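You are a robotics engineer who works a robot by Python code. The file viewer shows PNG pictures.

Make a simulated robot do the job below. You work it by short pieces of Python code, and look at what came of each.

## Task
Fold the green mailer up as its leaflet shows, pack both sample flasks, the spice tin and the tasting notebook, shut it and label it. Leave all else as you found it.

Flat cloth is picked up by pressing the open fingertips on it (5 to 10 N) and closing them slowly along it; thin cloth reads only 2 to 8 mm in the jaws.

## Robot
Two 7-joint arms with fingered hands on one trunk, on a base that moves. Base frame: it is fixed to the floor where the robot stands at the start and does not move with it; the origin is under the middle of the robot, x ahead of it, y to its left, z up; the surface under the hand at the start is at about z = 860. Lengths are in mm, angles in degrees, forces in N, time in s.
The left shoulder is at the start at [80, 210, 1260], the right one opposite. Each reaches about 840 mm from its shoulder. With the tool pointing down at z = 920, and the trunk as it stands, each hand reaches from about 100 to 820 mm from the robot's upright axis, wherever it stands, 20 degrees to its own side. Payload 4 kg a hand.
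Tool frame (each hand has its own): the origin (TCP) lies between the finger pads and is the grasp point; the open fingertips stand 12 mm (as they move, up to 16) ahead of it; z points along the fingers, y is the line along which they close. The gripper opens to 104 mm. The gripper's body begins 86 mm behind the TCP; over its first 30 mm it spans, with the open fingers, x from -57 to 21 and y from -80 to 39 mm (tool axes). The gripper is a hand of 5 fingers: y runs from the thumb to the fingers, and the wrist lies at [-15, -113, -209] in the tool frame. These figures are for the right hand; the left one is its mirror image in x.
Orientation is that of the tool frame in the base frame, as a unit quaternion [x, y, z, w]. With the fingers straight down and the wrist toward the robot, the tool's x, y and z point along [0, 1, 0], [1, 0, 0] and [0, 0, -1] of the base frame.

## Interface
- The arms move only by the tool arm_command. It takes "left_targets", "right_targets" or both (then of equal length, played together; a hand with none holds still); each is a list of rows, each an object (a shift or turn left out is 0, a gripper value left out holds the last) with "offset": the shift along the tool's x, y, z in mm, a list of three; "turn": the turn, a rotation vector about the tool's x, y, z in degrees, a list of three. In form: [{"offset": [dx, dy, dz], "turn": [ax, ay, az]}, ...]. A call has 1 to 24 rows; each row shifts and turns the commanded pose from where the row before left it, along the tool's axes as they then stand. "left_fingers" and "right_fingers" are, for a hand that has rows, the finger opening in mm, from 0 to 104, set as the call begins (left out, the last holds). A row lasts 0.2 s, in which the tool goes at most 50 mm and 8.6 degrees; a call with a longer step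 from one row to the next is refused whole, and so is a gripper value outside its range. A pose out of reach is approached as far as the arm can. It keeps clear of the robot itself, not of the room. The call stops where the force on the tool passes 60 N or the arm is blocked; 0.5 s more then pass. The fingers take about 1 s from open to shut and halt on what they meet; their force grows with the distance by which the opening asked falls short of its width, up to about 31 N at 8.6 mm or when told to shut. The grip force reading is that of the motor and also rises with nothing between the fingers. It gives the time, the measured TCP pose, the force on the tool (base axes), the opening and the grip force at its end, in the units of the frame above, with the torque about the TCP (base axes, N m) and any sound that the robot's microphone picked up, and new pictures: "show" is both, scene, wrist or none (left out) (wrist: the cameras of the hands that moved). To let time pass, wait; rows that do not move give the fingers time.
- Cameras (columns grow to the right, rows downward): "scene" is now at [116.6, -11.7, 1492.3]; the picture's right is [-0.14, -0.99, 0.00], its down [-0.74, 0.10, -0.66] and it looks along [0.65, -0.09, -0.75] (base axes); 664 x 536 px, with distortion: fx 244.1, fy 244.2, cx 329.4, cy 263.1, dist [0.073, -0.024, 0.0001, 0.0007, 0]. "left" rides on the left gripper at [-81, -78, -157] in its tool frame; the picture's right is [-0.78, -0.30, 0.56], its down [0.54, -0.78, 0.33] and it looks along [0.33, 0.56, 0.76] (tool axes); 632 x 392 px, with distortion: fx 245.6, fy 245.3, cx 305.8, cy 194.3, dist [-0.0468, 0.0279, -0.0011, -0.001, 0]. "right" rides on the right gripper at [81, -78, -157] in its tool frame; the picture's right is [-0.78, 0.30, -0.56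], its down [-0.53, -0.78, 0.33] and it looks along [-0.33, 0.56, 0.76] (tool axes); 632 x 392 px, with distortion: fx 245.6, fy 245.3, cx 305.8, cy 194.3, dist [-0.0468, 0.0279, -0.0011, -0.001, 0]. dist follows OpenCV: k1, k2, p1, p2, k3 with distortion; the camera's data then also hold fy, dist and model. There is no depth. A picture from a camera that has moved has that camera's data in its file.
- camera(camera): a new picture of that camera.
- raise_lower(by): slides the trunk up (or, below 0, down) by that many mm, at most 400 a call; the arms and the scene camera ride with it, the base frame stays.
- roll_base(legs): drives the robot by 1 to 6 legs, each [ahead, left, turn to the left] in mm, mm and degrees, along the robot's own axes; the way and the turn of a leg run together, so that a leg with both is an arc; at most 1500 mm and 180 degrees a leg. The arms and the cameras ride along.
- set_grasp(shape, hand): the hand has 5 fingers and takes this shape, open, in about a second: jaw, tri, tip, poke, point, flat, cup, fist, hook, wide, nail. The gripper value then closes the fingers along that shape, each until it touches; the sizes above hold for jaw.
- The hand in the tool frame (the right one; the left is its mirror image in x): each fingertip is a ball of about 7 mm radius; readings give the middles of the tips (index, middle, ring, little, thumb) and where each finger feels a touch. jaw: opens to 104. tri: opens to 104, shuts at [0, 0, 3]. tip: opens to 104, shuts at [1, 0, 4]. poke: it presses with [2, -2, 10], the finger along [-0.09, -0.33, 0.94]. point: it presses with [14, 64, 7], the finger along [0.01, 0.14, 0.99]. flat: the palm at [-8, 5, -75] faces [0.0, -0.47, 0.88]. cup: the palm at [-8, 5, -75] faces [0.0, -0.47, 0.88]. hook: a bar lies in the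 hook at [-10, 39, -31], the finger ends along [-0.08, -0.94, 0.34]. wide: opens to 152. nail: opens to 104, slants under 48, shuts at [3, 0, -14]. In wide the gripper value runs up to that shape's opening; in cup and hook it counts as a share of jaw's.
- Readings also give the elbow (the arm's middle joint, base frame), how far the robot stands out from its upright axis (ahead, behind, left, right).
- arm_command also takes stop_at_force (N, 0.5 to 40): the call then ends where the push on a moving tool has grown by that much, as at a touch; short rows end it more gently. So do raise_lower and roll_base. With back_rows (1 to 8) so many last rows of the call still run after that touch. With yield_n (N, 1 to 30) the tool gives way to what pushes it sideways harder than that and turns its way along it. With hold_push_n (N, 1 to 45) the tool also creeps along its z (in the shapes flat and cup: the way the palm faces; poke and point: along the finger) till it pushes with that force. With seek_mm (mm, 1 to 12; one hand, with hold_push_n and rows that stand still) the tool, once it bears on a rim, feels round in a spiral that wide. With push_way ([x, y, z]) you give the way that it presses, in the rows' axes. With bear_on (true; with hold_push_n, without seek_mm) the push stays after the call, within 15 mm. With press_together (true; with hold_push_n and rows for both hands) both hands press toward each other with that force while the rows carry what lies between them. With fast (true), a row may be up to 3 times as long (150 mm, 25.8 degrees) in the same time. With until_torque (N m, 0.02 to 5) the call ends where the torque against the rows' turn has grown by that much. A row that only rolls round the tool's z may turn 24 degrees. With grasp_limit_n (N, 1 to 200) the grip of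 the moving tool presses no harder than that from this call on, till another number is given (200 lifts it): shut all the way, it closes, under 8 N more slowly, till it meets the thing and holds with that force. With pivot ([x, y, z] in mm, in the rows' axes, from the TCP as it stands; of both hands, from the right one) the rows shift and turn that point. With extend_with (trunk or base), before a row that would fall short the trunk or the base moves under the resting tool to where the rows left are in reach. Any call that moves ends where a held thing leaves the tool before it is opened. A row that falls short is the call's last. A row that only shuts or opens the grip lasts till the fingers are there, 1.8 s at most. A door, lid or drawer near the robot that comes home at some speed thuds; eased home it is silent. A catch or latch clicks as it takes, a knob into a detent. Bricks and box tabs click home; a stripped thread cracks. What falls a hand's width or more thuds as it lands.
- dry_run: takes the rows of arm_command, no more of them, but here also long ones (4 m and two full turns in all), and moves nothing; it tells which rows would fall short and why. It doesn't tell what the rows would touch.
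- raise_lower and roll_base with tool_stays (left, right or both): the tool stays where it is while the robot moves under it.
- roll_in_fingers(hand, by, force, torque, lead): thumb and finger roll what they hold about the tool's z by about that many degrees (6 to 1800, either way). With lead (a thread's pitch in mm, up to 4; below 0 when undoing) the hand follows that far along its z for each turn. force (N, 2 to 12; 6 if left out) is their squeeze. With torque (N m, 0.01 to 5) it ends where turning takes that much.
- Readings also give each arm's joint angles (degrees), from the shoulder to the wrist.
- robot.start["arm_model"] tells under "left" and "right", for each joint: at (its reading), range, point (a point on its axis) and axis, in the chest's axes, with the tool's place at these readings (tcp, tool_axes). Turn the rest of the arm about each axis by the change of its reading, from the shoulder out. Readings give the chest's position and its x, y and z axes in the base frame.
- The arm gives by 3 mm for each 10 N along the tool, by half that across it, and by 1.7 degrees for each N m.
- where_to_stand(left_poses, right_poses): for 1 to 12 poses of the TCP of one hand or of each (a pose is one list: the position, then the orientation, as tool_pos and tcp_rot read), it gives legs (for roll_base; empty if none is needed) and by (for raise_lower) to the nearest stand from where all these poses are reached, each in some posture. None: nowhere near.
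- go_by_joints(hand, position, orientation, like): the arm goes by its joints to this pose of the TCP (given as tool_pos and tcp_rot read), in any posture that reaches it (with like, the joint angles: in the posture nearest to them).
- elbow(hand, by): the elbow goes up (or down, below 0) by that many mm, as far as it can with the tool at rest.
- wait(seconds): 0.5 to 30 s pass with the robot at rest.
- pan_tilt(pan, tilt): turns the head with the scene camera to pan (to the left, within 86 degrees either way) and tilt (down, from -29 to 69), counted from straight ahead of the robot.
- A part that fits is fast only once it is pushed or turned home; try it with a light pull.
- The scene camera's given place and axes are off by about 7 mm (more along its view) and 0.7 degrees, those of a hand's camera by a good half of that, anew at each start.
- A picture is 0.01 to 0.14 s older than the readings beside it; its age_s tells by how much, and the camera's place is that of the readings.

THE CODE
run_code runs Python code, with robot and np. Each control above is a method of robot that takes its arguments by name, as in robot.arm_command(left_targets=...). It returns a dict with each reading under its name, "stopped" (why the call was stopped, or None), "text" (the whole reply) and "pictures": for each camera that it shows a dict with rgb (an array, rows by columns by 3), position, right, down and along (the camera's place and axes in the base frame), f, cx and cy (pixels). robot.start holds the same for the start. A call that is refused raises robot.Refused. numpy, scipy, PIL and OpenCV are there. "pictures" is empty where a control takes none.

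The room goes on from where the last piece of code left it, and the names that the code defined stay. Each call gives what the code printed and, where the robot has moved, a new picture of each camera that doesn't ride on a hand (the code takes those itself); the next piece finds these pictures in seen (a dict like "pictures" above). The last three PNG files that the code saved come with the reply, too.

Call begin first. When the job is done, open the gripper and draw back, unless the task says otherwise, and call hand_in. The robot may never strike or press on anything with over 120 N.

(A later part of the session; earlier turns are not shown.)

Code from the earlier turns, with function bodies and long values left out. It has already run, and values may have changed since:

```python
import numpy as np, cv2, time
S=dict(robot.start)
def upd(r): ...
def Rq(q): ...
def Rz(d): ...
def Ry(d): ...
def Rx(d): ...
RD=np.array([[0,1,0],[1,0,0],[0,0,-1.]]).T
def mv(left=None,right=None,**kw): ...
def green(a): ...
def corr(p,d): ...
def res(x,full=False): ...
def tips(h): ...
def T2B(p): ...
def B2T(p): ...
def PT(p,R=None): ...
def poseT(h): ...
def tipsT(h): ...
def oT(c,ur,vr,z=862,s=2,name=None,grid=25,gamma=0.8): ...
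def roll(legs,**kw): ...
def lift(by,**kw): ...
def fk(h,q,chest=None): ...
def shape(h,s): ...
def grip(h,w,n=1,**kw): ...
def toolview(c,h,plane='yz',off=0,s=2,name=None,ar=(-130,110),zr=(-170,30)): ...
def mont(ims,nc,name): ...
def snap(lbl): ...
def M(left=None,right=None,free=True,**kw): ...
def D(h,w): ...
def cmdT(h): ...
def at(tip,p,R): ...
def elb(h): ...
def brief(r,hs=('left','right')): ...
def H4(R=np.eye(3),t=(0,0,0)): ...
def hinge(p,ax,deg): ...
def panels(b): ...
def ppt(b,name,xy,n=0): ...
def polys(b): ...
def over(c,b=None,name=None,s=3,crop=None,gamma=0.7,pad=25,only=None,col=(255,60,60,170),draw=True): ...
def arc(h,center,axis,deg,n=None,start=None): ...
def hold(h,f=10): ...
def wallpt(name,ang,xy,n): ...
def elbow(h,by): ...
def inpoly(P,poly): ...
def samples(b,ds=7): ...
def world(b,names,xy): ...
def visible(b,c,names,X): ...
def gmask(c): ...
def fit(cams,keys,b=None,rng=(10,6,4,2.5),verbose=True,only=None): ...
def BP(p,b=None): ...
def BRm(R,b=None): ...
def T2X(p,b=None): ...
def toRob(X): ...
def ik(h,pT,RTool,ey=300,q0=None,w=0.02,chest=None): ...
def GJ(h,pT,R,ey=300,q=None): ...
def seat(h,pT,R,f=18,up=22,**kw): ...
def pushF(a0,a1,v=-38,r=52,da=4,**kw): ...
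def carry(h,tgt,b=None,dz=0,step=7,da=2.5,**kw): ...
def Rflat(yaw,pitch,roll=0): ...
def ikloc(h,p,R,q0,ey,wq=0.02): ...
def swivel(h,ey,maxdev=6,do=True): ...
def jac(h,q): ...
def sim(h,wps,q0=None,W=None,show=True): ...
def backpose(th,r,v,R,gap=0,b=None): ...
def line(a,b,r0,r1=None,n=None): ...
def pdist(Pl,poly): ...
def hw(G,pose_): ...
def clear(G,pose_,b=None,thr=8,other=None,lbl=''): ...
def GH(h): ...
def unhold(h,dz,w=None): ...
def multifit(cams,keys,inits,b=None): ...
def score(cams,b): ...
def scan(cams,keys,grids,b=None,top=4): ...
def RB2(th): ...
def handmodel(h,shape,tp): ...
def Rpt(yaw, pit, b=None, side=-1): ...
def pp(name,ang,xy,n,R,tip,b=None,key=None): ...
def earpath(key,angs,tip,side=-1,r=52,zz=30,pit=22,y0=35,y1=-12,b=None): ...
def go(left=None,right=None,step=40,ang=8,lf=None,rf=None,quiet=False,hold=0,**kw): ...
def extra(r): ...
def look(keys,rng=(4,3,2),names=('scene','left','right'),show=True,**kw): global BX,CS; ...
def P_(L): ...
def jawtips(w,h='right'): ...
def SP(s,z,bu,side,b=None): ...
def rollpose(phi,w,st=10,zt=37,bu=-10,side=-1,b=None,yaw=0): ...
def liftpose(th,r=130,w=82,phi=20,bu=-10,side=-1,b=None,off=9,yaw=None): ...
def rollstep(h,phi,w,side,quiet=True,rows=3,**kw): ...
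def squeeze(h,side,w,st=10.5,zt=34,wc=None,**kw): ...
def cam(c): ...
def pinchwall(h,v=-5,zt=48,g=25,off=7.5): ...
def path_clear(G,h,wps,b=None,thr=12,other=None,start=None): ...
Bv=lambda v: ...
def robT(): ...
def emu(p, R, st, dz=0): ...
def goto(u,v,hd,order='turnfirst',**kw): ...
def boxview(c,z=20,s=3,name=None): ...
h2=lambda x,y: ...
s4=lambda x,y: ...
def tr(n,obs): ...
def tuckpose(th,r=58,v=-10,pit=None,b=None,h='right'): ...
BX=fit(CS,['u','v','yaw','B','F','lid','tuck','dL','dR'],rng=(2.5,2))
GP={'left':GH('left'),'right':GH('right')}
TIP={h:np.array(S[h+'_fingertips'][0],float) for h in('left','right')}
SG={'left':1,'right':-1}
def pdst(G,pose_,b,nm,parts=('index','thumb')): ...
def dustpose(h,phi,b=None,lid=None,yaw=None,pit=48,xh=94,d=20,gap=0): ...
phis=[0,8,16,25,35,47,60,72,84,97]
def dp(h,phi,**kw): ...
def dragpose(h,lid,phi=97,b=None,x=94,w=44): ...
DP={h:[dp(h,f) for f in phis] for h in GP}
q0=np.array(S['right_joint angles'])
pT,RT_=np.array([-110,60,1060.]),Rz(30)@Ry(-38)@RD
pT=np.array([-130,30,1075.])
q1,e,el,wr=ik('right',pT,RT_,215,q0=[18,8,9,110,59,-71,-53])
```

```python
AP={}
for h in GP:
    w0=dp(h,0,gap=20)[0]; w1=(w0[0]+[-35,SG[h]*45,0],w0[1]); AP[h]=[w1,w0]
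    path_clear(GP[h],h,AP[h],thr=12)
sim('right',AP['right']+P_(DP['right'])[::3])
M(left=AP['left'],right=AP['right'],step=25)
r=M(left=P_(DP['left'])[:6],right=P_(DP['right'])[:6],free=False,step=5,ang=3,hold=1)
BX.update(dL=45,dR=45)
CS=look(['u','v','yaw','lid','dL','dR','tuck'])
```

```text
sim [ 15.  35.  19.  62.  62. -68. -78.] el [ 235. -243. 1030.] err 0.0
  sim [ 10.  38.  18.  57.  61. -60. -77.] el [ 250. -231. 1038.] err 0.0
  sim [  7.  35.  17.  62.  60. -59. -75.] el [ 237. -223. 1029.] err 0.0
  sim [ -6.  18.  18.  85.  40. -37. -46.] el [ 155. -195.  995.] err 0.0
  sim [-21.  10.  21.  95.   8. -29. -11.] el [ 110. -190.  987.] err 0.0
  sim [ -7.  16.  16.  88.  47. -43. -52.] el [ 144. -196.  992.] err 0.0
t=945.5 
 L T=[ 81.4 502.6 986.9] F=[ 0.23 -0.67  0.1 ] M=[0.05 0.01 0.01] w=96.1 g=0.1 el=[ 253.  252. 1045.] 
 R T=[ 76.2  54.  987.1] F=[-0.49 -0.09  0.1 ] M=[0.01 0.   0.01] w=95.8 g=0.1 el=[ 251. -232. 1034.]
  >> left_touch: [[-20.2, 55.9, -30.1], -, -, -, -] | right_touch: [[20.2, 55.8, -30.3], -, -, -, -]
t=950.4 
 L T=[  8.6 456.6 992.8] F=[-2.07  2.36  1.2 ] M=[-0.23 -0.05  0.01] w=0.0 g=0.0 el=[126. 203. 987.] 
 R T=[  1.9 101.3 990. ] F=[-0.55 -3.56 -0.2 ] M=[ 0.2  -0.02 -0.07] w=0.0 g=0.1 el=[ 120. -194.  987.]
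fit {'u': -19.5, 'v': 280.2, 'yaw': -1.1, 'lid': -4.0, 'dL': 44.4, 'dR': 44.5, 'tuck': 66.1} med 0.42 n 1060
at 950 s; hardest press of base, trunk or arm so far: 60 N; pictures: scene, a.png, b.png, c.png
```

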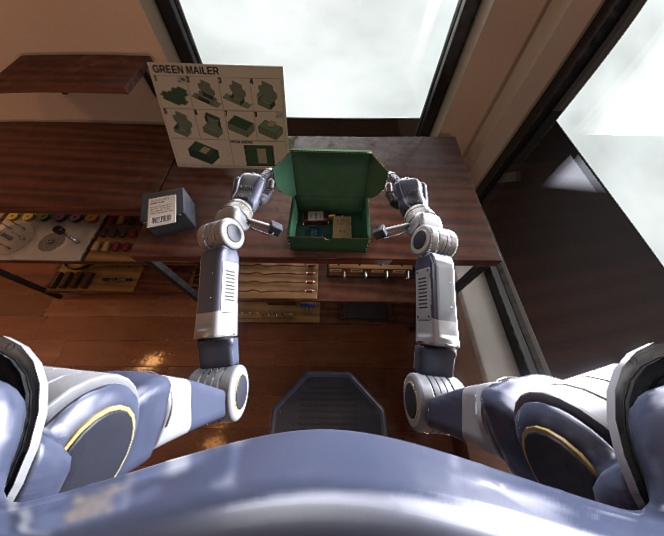

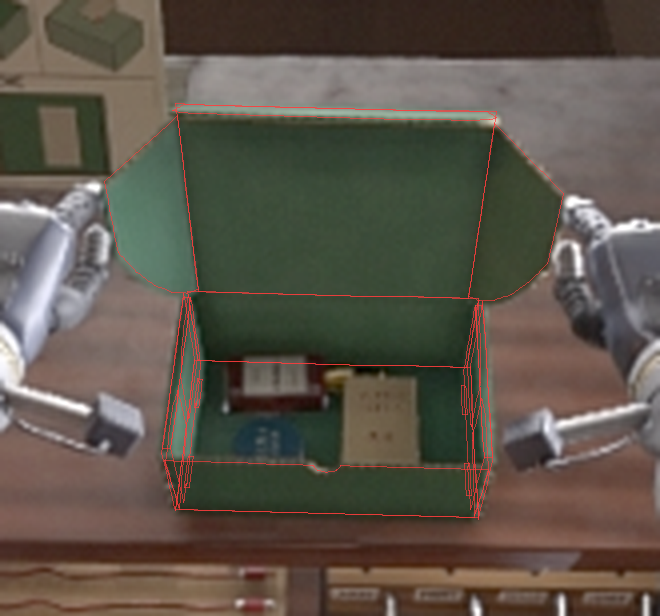

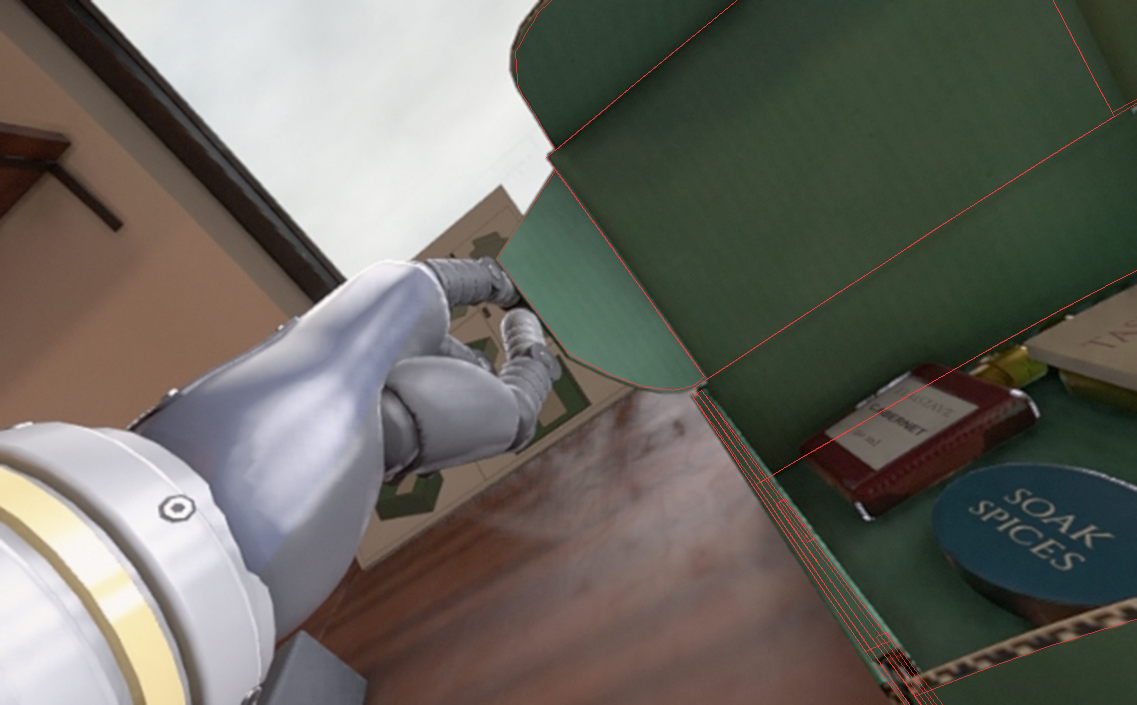

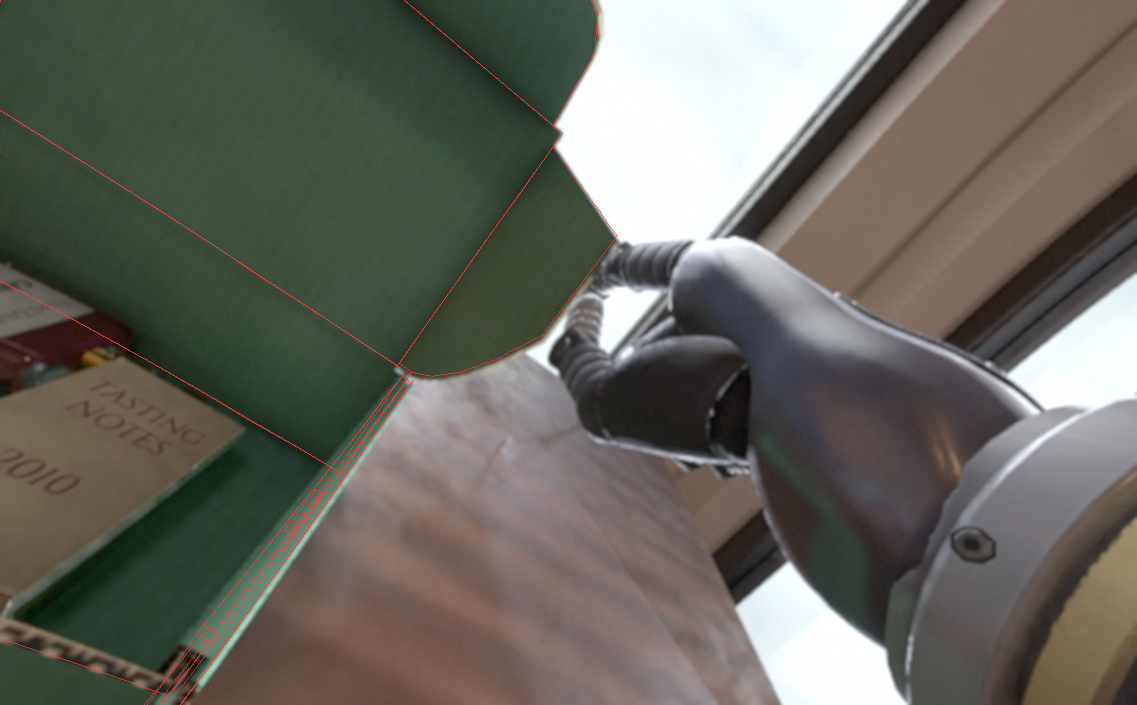

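```python
seq=[(60,-3),(72,-2),(84,-1),(97,0)]
W={h:[dp(h,f,lid=l)[0] for f,l in seq] for h in GP}
r=M(left=W['left'],right=W['right'],free=False,step=5,ang=3,hold=2)
CS=[cam(n) for n in ('scene','left','right')]
BX.update(dL=92,dR=92,lid=0)
BX=fit(CS,['u','v','yaw','lid'],only=['base','F','lid','tuck','sL','sR','B'],rng=(4,3,2))
BX=scan(CS,['dL'],[np.arange(70,112,3)]); BX=scan(CS,['dR'],[np.arange(70,112,3)])
CS=look(['u','v','yaw','lid','dL','dR','tuck'],rng=(2.5,2))
for h in GP: print(h,T2X(tipsT(h))[0].round(1))
```

```text
>> left_touch: [[-19.4, 68.3, 5.5], -, -, -, -] | right_touch: [[17.6, 67.2, 5.7], -, -, -, -]
t=953.8 
 L T=[ -5.2 424.  993.7] F=[0.14 2.84 1.19] M=[-0.22 -0.08  0.12] w=0.0 g=0.1 el=[136. 207. 990.] 
 R T=[-10.8 135.9 991. ] F=[-0.45 -2.92  0.45] M=[ 0.06 -0.02 -0.11] w=0.0 g=0.1 el=[ 131. -197.  987.]
fit {'u': -19.6, 'v': 280.3, 'yaw': -1.1, 'lid': -1.8} med 0.48 n 919
[(832, [103.0]), (827, [97.0]), (827, [100.0]), (824, [94.0])]
[(851, [97.0]), (847, [103.0]), (844, [82.0]), (842, [100.0])]
fit {'u': -19.7, 'v': 280.4, 'yaw': -1.0, 'lid': -2.1, 'dL': 102.9, 'dR': 97.3, 'tuck': 65.5} med 0.5 n 1656
left [ 50.7 111.1 173.6]
right [  49.9 -111.5  169.8]
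at 954 s; hardest press of base, trunk or arm so far: 60 N; pictures: scene, a.png, b.png, c.png
```

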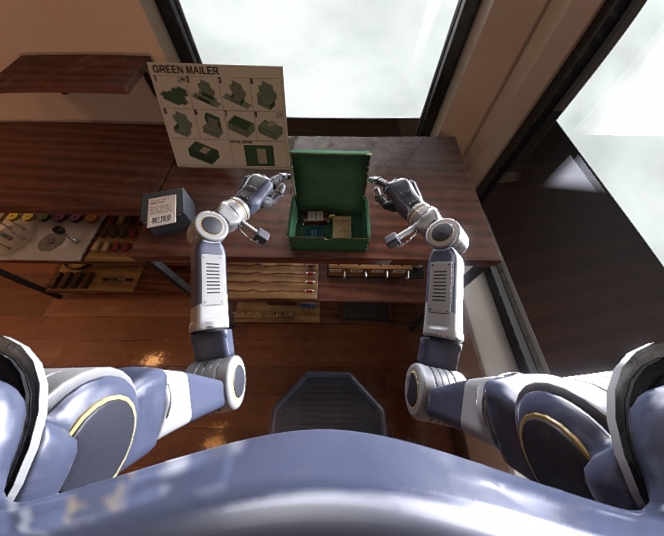

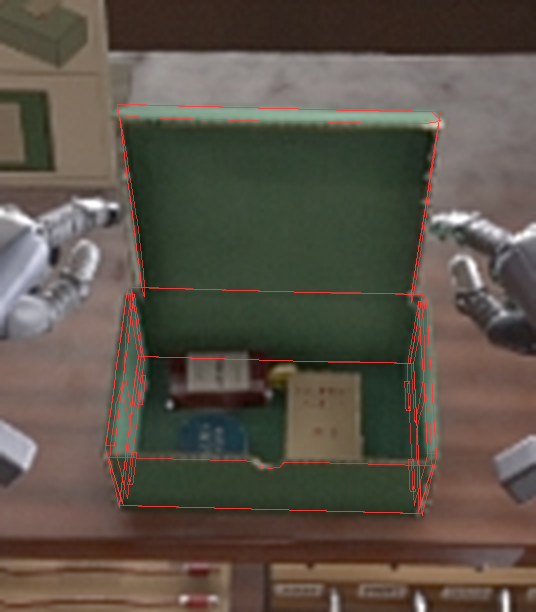

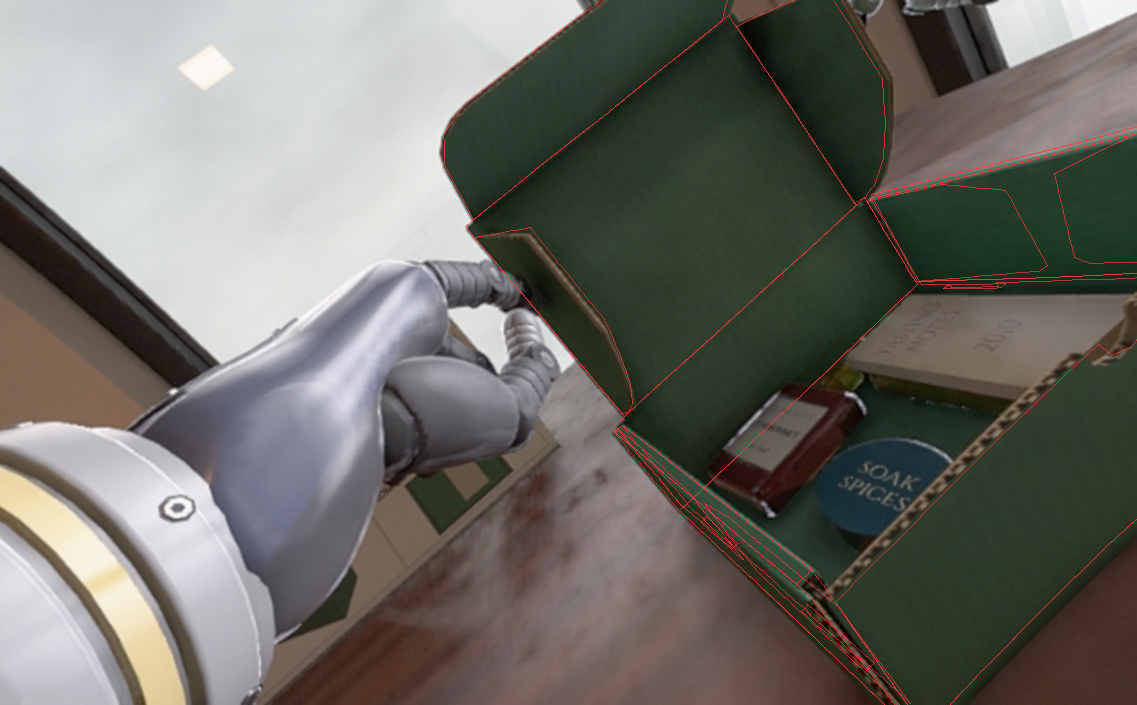

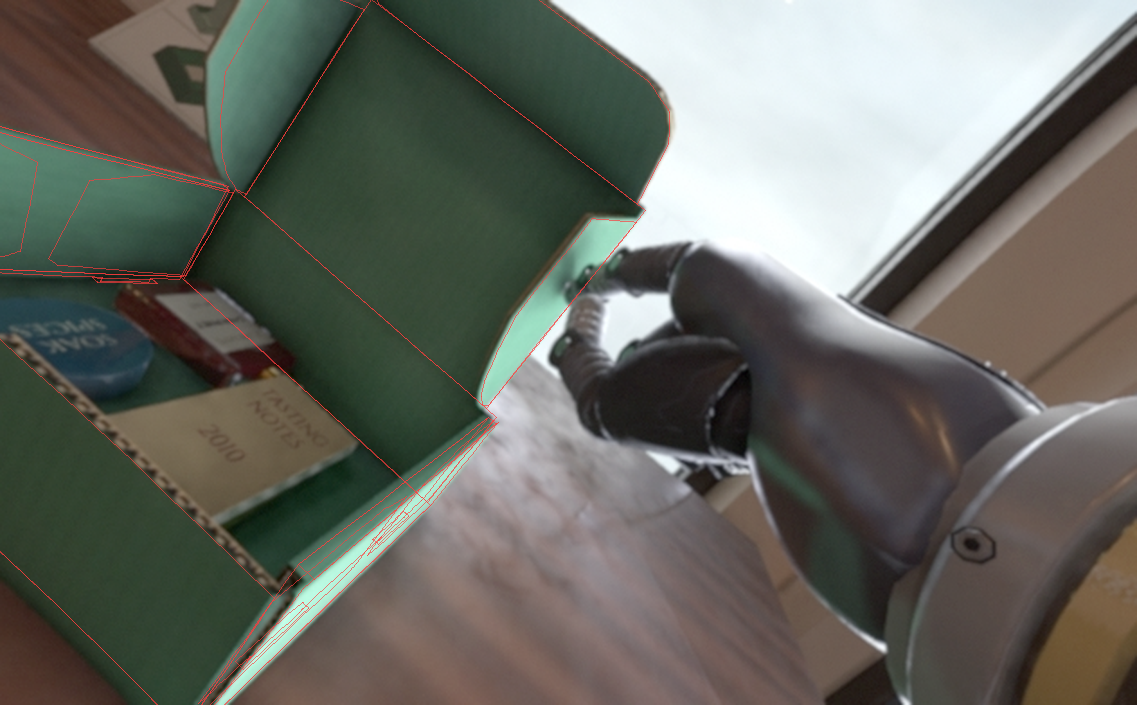

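```python
HG=ppt(BX,'lid',(152,0)); print(T2X(HG))
T0={h:cmdT(h)[0]+cmdT(h)[1]@TIP[h] for h in GP}; R0={h:cmdT(h)[1] for h in GP}
def dragW(h,a,inw=0):
    d=T2X(T0[h])-T2X(HG); d[1]=0; d=Ry(-a)@d
    P=BP(T2X(HG)+d+[0,T2X(T0[h])[1]-SG[h]*inw,0]); return at(TIP[h],P,R0[h])
print([T2X(dragW('left',a)[0]+R0['left']@TIP['left']).round() for a in (0,20,40,60)])
A=[5,10,15,20,25,30,35]
r=M(left=[dragW('left',a,0.5) for a in A],right=[dragW('right',a,0.5) for a in A],free=False,step=4,hold=2)
CS=[cam(n) for n in ('scene','left','right')]
BX.update(dL=96,dR=96)
BX=scan(CS,['lid'],[np.arange(0,42,3)])
CS=look(['u','v','yaw','B','lid','dL','dR','tuck'],rng=(3,2))
for h in GP: print(h,T2X(tipsT(h))[0].round(1))
```

```text
[80.71  0.   76.68]
[array([ 50., 111., 171.]), array([ 20., 111., 155.]), array([ -3., 111., 130.]), array([-16., 111.,  98.])]
t=958.5 
 L T=[-54.3 423.5 957.2] F=[0.14 0.29 0.37] M=[-0.01 -0.01  0.  ] w=95.8 g=0.0 el=[ 87. 205. 983.] 
 R T=[-56.8 137.6 955.4] F=[-0.11  0.03 -0.06] M=[-0.02 -0.01  0.01] w=96.1 g=0.1 el=[  76. -206.  985.]
[(778, [0.0]), (742, [3.0]), (718, [9.0]), (710, [12.0])]
fit {'u': -21.4, 'v': 280.4, 'yaw': -1.1, 'B': 87.1, 'lid': 0.2, 'dL': 98.1, 'dR': 90.9, 'tuck': 65.1} med 0.53 n 1705
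left [  2.1 109.1 135.4]
right [   5.7 -110.9  134.7]
at 959 s; hardest press of base, trunk or arm so far: 60 N; pictures: scene, a.png, b.png, c.png
```

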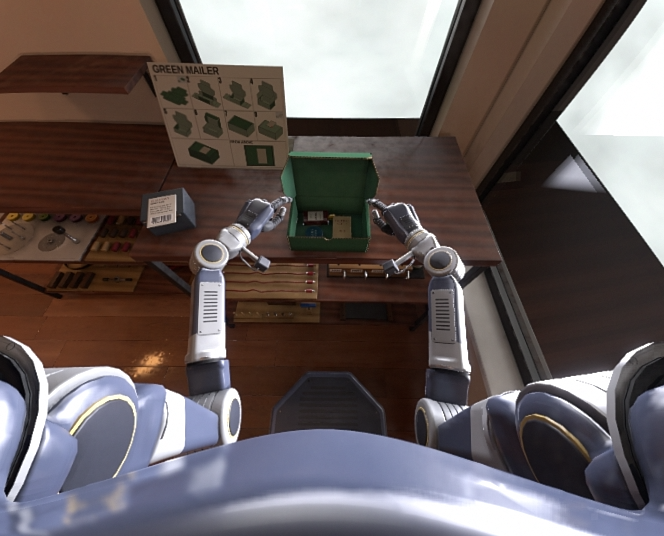

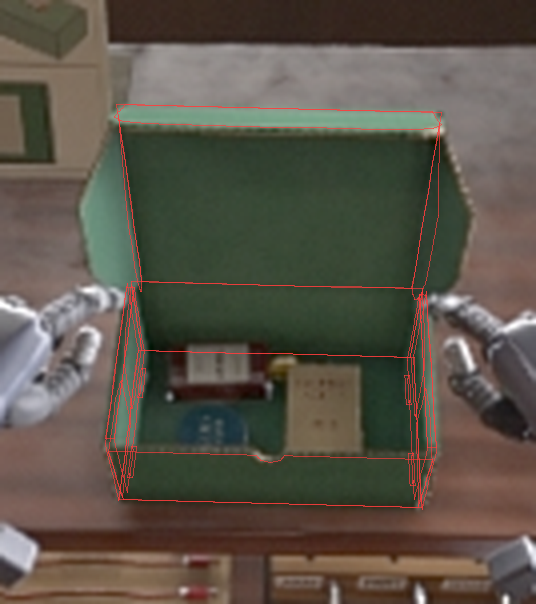

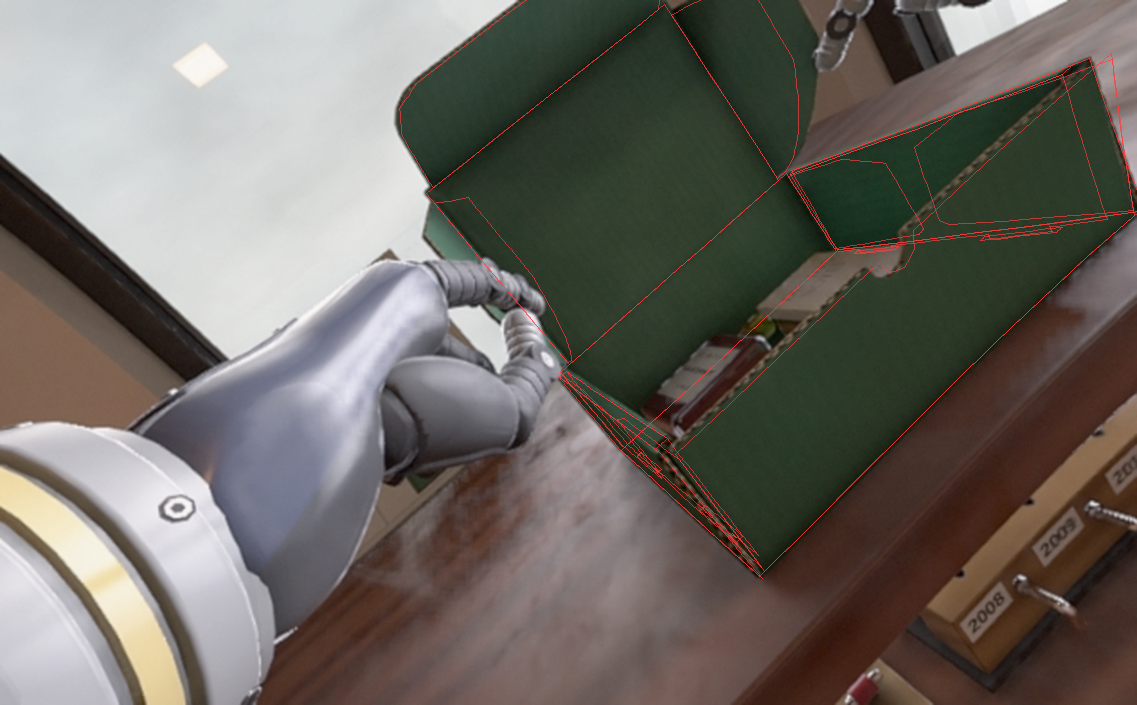

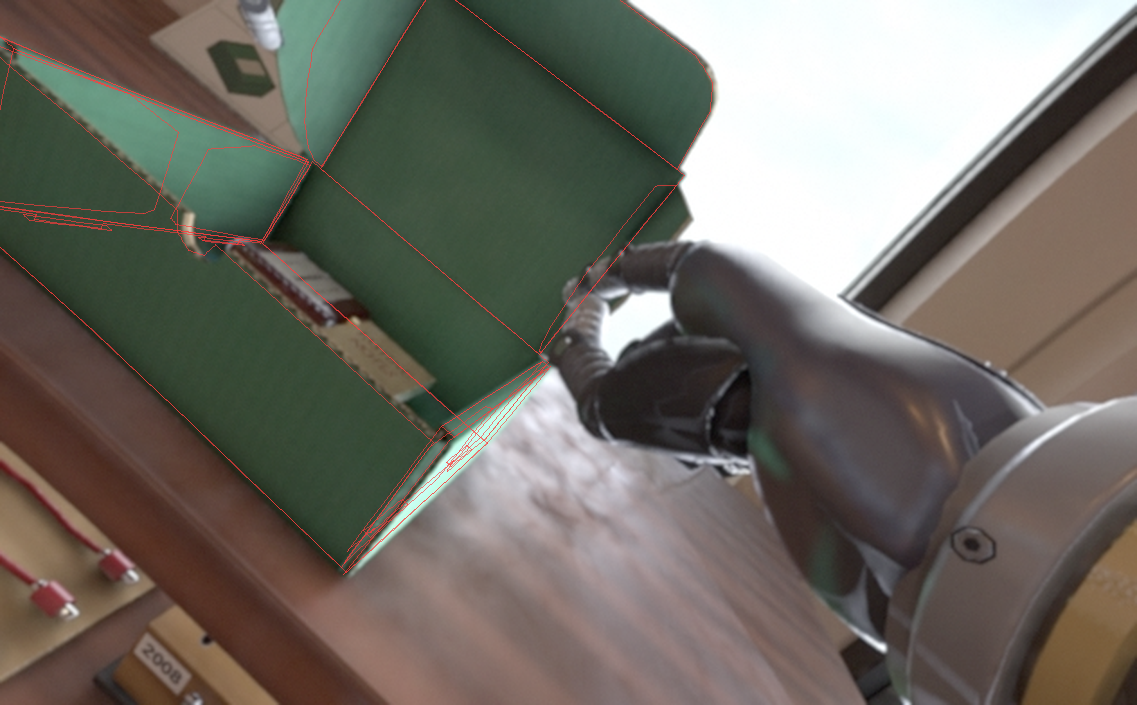

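```python
W={}
for h in GP:
    p,R=cmdT(h); W[h]=[(p+[-25,SG[h]*45,10],R),(BP([-70,SG[h]*225,190]),BRm(Rz(-SG[h]*28)@Ry(-10)@RD))]
    path_clear(GP[h],h,W[h],b=dict(BX,dL=60,dR=60),thr=10)
M(left=W['left'],right=W['right'],step=25)
shape('left','jaw'); shape('right','jaw')
r=upd(robot.arm_command(left_targets=[{}]*3,right_targets=[{}]*3,left_fingers=42,right_fingers=42,grasp_limit_n=200)); extra(r)
print(S['left_fingertips'],S['right_fingertips'])
BX.update(dL=60,dR=60)
CS=look(['u','v','yaw','B','lid','dL','dR','tuck'])
```

```text
t=960.5 
 L T=[ -89.3  505.8 1053.2] F=[-0.46  0.83  0.6 ] M=[-0.01 -0.    0.  ] w=95.8 g=0.0 el=[ 218.  235. 1019.] 
 R T=[ -95.5   59.1 1049.8] F=[-0.14  0.18 -0.7 ] M=[0.02 0.   0.01] w=96.1 g=0.0 el=[ 218. -209. 1012.]
[[-5.5, 27.7, 4.3], [10.8, 28.5, 5.0], [27.0, 28.6, 0.1], [41.7, 31.2, -12.3], [-0.1, -30.0, 3.5]] [[6.0, 28.4, 3.6], [-10.7, 28.5, 4.5], [-27.6, 29.1, -0.4], [-42.8, 30.9, -12.2], [0.9, -28.8, 2.8]]
fit {'u': -21.2, 'v': 280.6, 'yaw': -1.0, 'B': 89.3, 'lid': -2.5, 'dL': 74.6, 'dR': 73.4, 'tuck': 64.8} med 0.49 n 1800
at 965 s; hardest press of base, trunk or arm so far: 60 N; pictures: scene, a.png, b.png, c.png
```

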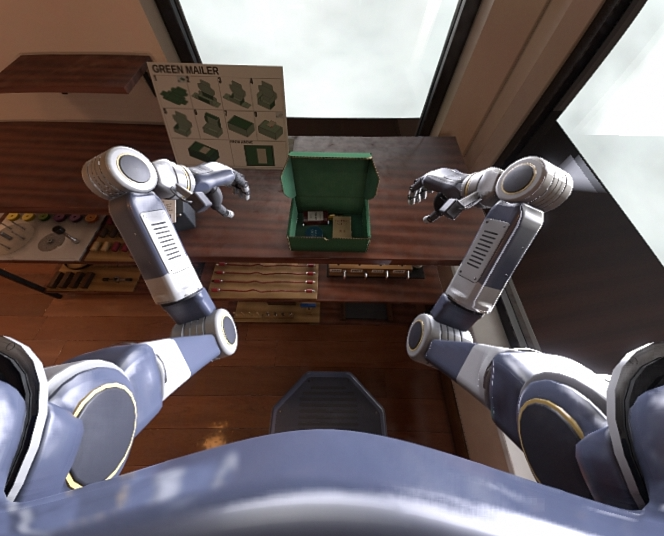

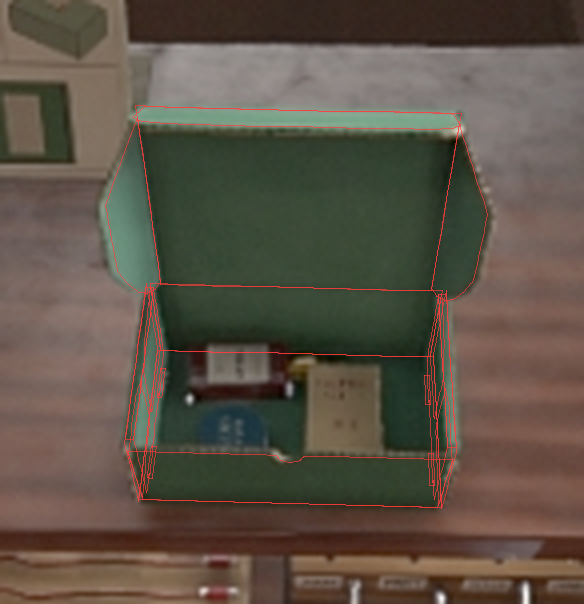

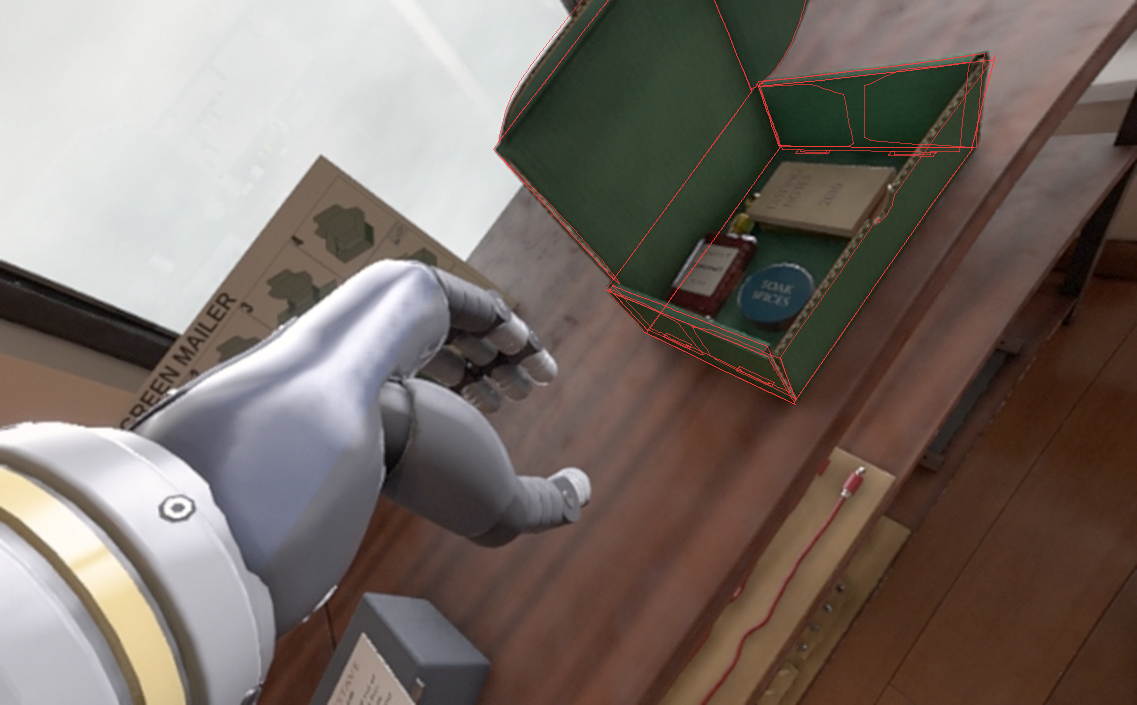

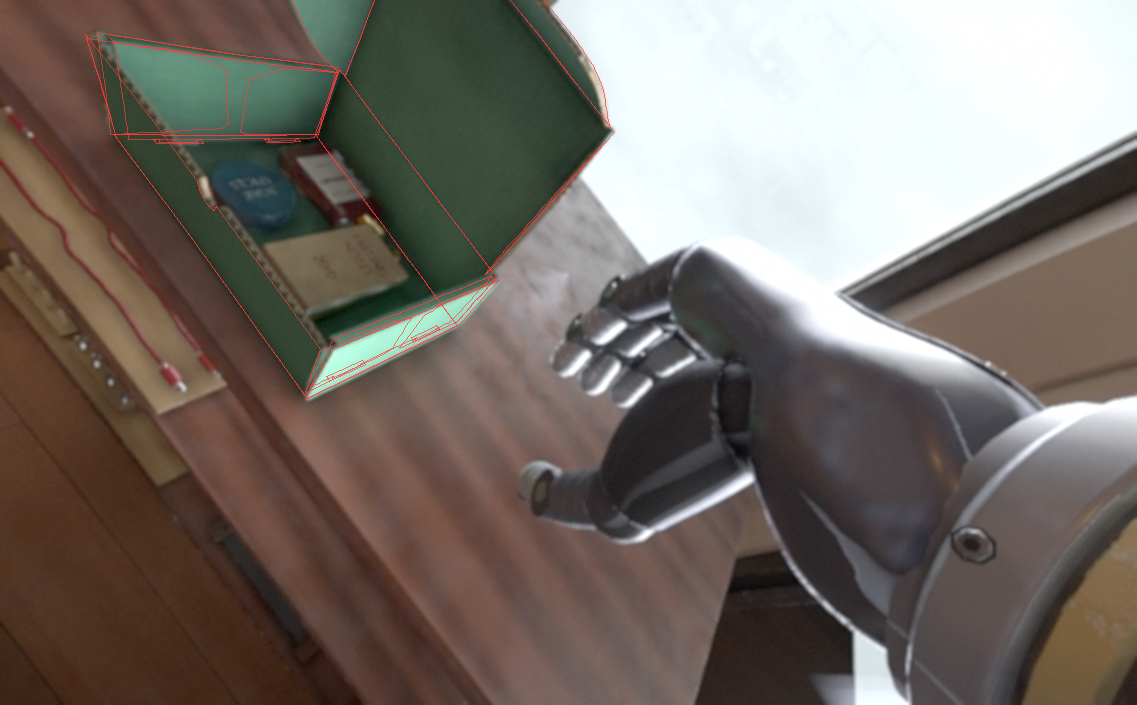

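```python
GP={h:GH(h) for h in SG}; TPS={h:np.array(S[h+'_fingertips'],float) for h in SG}
def Apose(h,lid,phi=93,x=106,w=41,b=None,out=0,back=0,lag=0):
    s=SG[h]; nm='d'+('L' if s>0 else 'R'); bb=dict(b or BX,lid=lid,dL=phi,dR=phi)
    th=ppt(bb,nm,(152+x,s*(107+w)),-8.3); A=panels(bb)['lid'][0]; tilt=lid+bb['B']-90
    best=None
    for yaw in np.arange(10,60,0.5):
        R=BRm(Ry(-(tilt-lag))@Rz(-s*yaw)@RD,bb); P=at(TPS[h][4],th,R); ix=P[0]+R@TPS[h][0]
        n=(np.linalg.inv(A)@np.r_[ix,1])[2]; e=abs(n+8.3)
        if best is None or e<best[0]: best=(e,P,yaw)
    P=best[1]; P=(P[0]+BRm(np.eye(3),bb)@np.array([0,s*out,0])-A[:3,2]*back,P[1])
    return P,bb,best[2]
BX.update(B=88.5,lid=-1.3)
for l in (-1,15,30,45,55,60):
    P,bb,yw=Apose('right',l); PL=Apose('left',l)[0]
    clear(GP['right'],P,bb,thr=9,other=hw(GP['left'],PL),lbl=f'lid {l} yaw {yw} th {T2X(P[0]+P[1]@TPS["right"][4]).round()} ix {T2X(P[0]+P[1]@TPS["right"][0]).round()} cam {T2X(P[0]+P[1]@np.array([81,-78,-157.])).round()}')
AP={}
for h in SG:
    AP[h]=[Apose(h,-1,out=75,back=6)[0],Apose(h,-1,out=22,back=6)[0]]
    path_clear(GP[h],h,AP[h],thr=8)
    sim(h,AP[h]+[Apose(h,l)[0] for l in (0,20,40,60)])
```

```text
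lid -1 yaw 25.0 th [  42. -113.  184.] ix [ 91. -84. 182.] cam [-30. -61. 348.] index-lid:-0 middle-lid:7 middle-dR:9 thumb-tuck:-1 thumb-dR:-1
lid 15 yaw 25.0 th [  13. -113.  170.] ix [ 62. -84. 181.] cam [-100.  -61.  307.] index-lid:-0 middle-lid:7 middle-dR:9 thumb-tuck:-1 thumb-dR:-1
lid 30 yaw 25.0 th [  -8. -113.  150.] ix [ 36. -84. 173.] cam [-154.  -61.  253.] index-lid:-0 middle-lid:7 middle-dR:9 thumb-tuck:-1 thumb-dR:-1
lid 45 yaw 25.0 th [ -25. -113.  125.] ix [ 12. -84. 159.] cam [-191.  -61.  187.] index-lid:-0 middle-lid:7 middle-dR:9 thumb-tuck:-1 thumb-dR:-1
lid 55 yaw 25.0 th [ -31. -113.  107.] ix [ -1. -84. 146.] cam [-206.  -61.  139.] index-lid:-0 middle-lid:7 middle-dR:9 thumb-tuck:-1 thumb-dR:-1
lid 60 yaw 25.0 th [ -34. -113.   97.] ix [ -7. -84. 139.] cam [-211.  -61.  113.] index-lid:-0 middle-lid:7 middle-dR:9 thumb-tuck:-1 thumb-dR:-1
1 2 index-lid:5 index-dL:5 thumb-dL:7
  sim [  3.  60.   1.  55.  17. -85. -27.] el [ 329.  224. 1115.] err 0.0
  sim [ -2.  59.  -1.  56.  15. -83. -21.] el [ 329.  201. 1114.] err 0.0
  sim [ -4.  57.  -1.  60.  14. -83. -18.] el [ 322.  193. 1105.] err 0.0
  sim [ -5.  35.  -2.  88.  12. -69. -21.] el [ 235.  199. 1026.] err 0.0
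  sim [ -4.  13.  -3.  99.  14. -40. -29.] el [128. 208. 987.] err 0.0
  sim [   0.   -1.   -8.   93.   96.   -8. -118.] el [ 55. 213. 984.] err 2.6
1 2 index-lid:5 index-dR:5 thumb-dR:7
  sim [ -2.  58.   9.  59.   9. -86. -27.] el [ 326. -199. 1107.] err 0.0
  sim [ -7.  58.   8.  59.   7. -85. -21.] el [ 324. -177. 1108.] err 0.0
  sim [ -9.  56.   7.  62.   6. -84. -19.] el [ 317. -168. 1100.] err 0.0
  sim [-12.  34.   6.  89.   7. -70. -21.] el [ 229. -175. 1023.] err 0.0
  sim [-14.  12.   5. 100.   7. -39. -24.] el [ 123. -197.  986.] err 0.0
  sim [-25.  -2.  11.  93.  29.   1. -50.] el [  54. -219.  984.] err 1.9
at 965 s; hardest press of base, trunk or arm so far: 60 N; pictures: none, as the robot has not moved
```

```python
def Apose(h,lid,phi=93,x=106,w=41,b=None,out=0,back=0,lag=None,lean=20):
    s=SG[h]; nm='d'+('L' if s>0 else 'R'); bb=dict(b or BX,lid=lid,dL=phi,dR=phi)
    if lag is None: lag=np.interp(lid,[0,30,60],[-4,0,8])
    th=ppt(bb,nm,(152+x,s*(107+w)),-8.3); A=panels(bb)['lid'][0]; tilt=lid+bb['B']-90
    best=None
    for yaw in np.arange(5,60,0.5):
        R=BRm(Ry(-(tilt-lag))@Rx(-s*lean)@Rz(-s*yaw)@RD,bb); P=at(TPS[h][4],th,R); ix=P[0]+R@TPS[h][0]
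        n=(np.linalg.inv(A)@np.r_[ix,1])[2]; e=abs(n+8.3)
        if best is None or e<best[0]: best=(e,P,yaw)
    P=best[1]; P=(P[0]+BRm(np.eye(3),bb)@np.array([0,s*out,0])-A[:3,2]*back,P[1])
    return P,bb,best[2]
for l in (-1,15,30,45,55,60):
    P,bb,yw=Apose('right',l); PL=Apose('left',l)[0]
    clear(GP['right'],P,bb,thr=9,other=hw(GP['left'],PL),lbl=f'lid {l} yaw {yw} th {T2X(P[0]+P[1]@TPS["right"][4]).round()} ix {T2X(P[0]+P[1]@TPS["right"][0]).round()} cam {T2X(P[0]+P[1]@np.array([81,-78,-157.])).round()}')
AP={}
for h in SG:
    AP[h]=[Apose(h,-1,out=75,back=6)[0],Apose(h,-1,out=22,back=6)[0]]
    path_clear(GP[h],h,AP[h],thr=8)
    sim(h,AP[h]+[Apose(h,l)[0] for l in (0,20,40,60)])
```

```text
lid -1 yaw 23.5 th [  42. -113.  184.] ix [ 92. -87. 194.] cam [ -40. -117.  351.] index-lid:-0 middle-lid:7 middle-dR:8 thumb-dR:-1
lid 15 yaw 24.5 th [  13. -113.  170.] ix [ 59. -86. 192.] cam [-107. -118.  311.] index-lid:-0 middle-lid:7 middle-dR:8 thumb-dR:-1
lid 30 yaw 25.0 th [  -8. -113.  150.] ix [ 31. -86. 182.] cam [-158. -119.  260.] index-lid:-0 middle-lid:7 middle-dR:9 thumb-dR:-1
lid 45 yaw 26.0 th [ -25. -113.  125.] ix [  7. -85. 164.] cam [-192. -120.  204.] index-lid:-0 middle-lid:7 middle-dR:9 thumb-dR:-1
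lid 55 yaw 26.5 th [ -31. -113.  107.] ix [ -5. -85. 149.] cam [-208. -121.  163.] index-lid:-0 middle-lid:7 middle-dR:9 thumb-dR:-1
lid 60 yaw 26.5 th [ -34. -113.   97.] ix [-10. -85. 141.] cam [-213. -121.  142.] index-lid:-0 middle-lid:7 middle-dR:9 thumb-dR:-1
1 2 index-lid:5 index-dL:5
  sim [  6.  56.  10.  56.  32. -82. -30.] el [ 316.  234. 1098.] err 0.0
  sim [  1.  54.   9.  59.  30. -80. -24.] el [ 312.  212. 1091.] err 0.0
  sim [ -2.  52.   8.  64.  29. -79. -22.] el [ 303.  202. 1081.] err 0.0
  sim [ -3.  33.  10.  84.  36. -68. -33.] el [ 226.  199. 1020.] err 0.0
  sim [ -4.  16.  11.  92.  53. -51. -55.] el [146. 202. 990.] err 0.0
  sim [ -5.   6.  12.  88.  84. -41. -94.] el [ 91. 205. 983.] err 0.0
1 2 index-lid:5 index-dR:5 thumb-dR:8
  sim [  1.  54.  19.  61.  25. -84. -29.] el [ 314. -208. 1091.] err 0.0
  sim [ -4.  53.  17.  63.  23. -81. -24.] el [ 308. -186. 1086.] err 0.0
  sim [ -7.  50.  17.  67.  22. -80. -22.] el [ 299. -176. 1077.] err 0.0
  sim [-11.  32.  19.  87.  31. -68. -32.] el [ 220. -176. 1018.] err 0.0
  sim [-13.  15.  20.  94.  49. -49. -52.] el [ 137. -190.  989.] err 0.0
  sim [-15.   4.  19.  90.  84. -35. -93.] el [  81. -204.  983.] err 0.0
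at 965 s; hardest press of base, trunk or arm so far: 60 N; pictures: none, as the robot has not moved
```

```python
for h in SG: AP[h]=[Apose(h,-1,out=75,back=8)[0],Apose(h,-1,out=24,back=6)[0]]
M(left=AP['left'],right=AP['right'],step=25)
W={h:[Apose(h,-1,out=12,back=4)[0],Apose(h,-1,out=0,back=1)[0]] for h in SG}
r=M(left=W['left'],right=W['right'],free=False,step=4,hold=1)
for h in SG: print(h,T2X(tipsT(h))[[0,4]].round(1).tolist())
W={h:[Apose(h,l)[0] for l in (5,12,20,28)] for h in SG}
r=M(left=W['left'],right=W['right'],free=False,step=4,ang=2,hold=2)
B1=dict(BX); BX.update(dL=92,dR=92,lid=26)
CS=look(['u','v','yaw','B','lid','dL','dR','tuck'])
for h in SG: print(h,T2X(tipsT(h))[[0,4]].round(1).tolist())
```

```text
t=967.4 
 L T=[  57.6  405.  1051.8] F=[-0.23  0.16  0.2 ] M=[ 0.03  0.03 -0.01] w=43.7 g=0.2 el=[ 311.  211. 1092.] 
 R T=[  49.1  151.1 1050.1] F=[0.  0.  0.5] M=[0.02 0.01 0.02] w=42.4 g=0.2 el=[ 305. -182. 1082.]
  >> left_touch: [-, -, -, -, [-5.1, -25.8, 6.1]] | right_touch: [-, -, -, -, [4.4, -27.7, 4.4]]
t=969.3 
 L T=[  49.9  383.6 1051.7] F=[-0.2   1.59  1.5 ] M=[ 0.02 -0.01 -0.05] w=41.4 g=0.2 el=[ 306.  204. 1085.] 
 R T=[  45.8  173.8 1051.7] F=[ 0.24 -1.28 -0.6 ] M=[ 0.   -0.02  0.  ] w=42.5 g=0.1 el=[ 303. -179. 1082.]
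left [[92.3, 87.4, 193.8], [43.3, 115.5, 184.1]]
right [[92.4, -88.5, 194.6], [42.6, -116.7, 183.6]]
  >> left_touch: [[-9.0, 22.9, 2.4], -, -, -, [-5.6, -26.8, 5.1]] | right_touch: [[9.1, 23.5, 3.9], -, -, -, [6.1, -26.4, 5.7]]
t=973.6 
 L T=[  -2.6  383.9 1031.3] F=[0.73 1.58 0.99] M=[ 0.02  0.01 -0.02] w=43.8 g=0.0 el=[ 189.  200. 1005.] 
 R T=[  -6.   176.2 1031.7] F=[ 0.51 -1.66  0.89] M=[-0.07 -0.03  0.02] w=41.1 g=0.0 el=[ 180. -181. 1005.]
fit {'u': -21.2, 'v': 281.2, 'yaw': -1.4, 'B': 93.6, 'lid': 19.5, 'dL': 93.8, 'dR': 89.9, 'tuck': 63.9} med 0.48 n 1546
left [[35.8, 85.9, 182.9], [-5.7, 114.2, 153.6]]
right [[37.2, -86.9, 184.5], [-2.4, -115.4, 153.1]]
at 974 s; hardest press of base, trunk or arm so far: 60 N; pictures: scene, a.png, b.png, c.png
```

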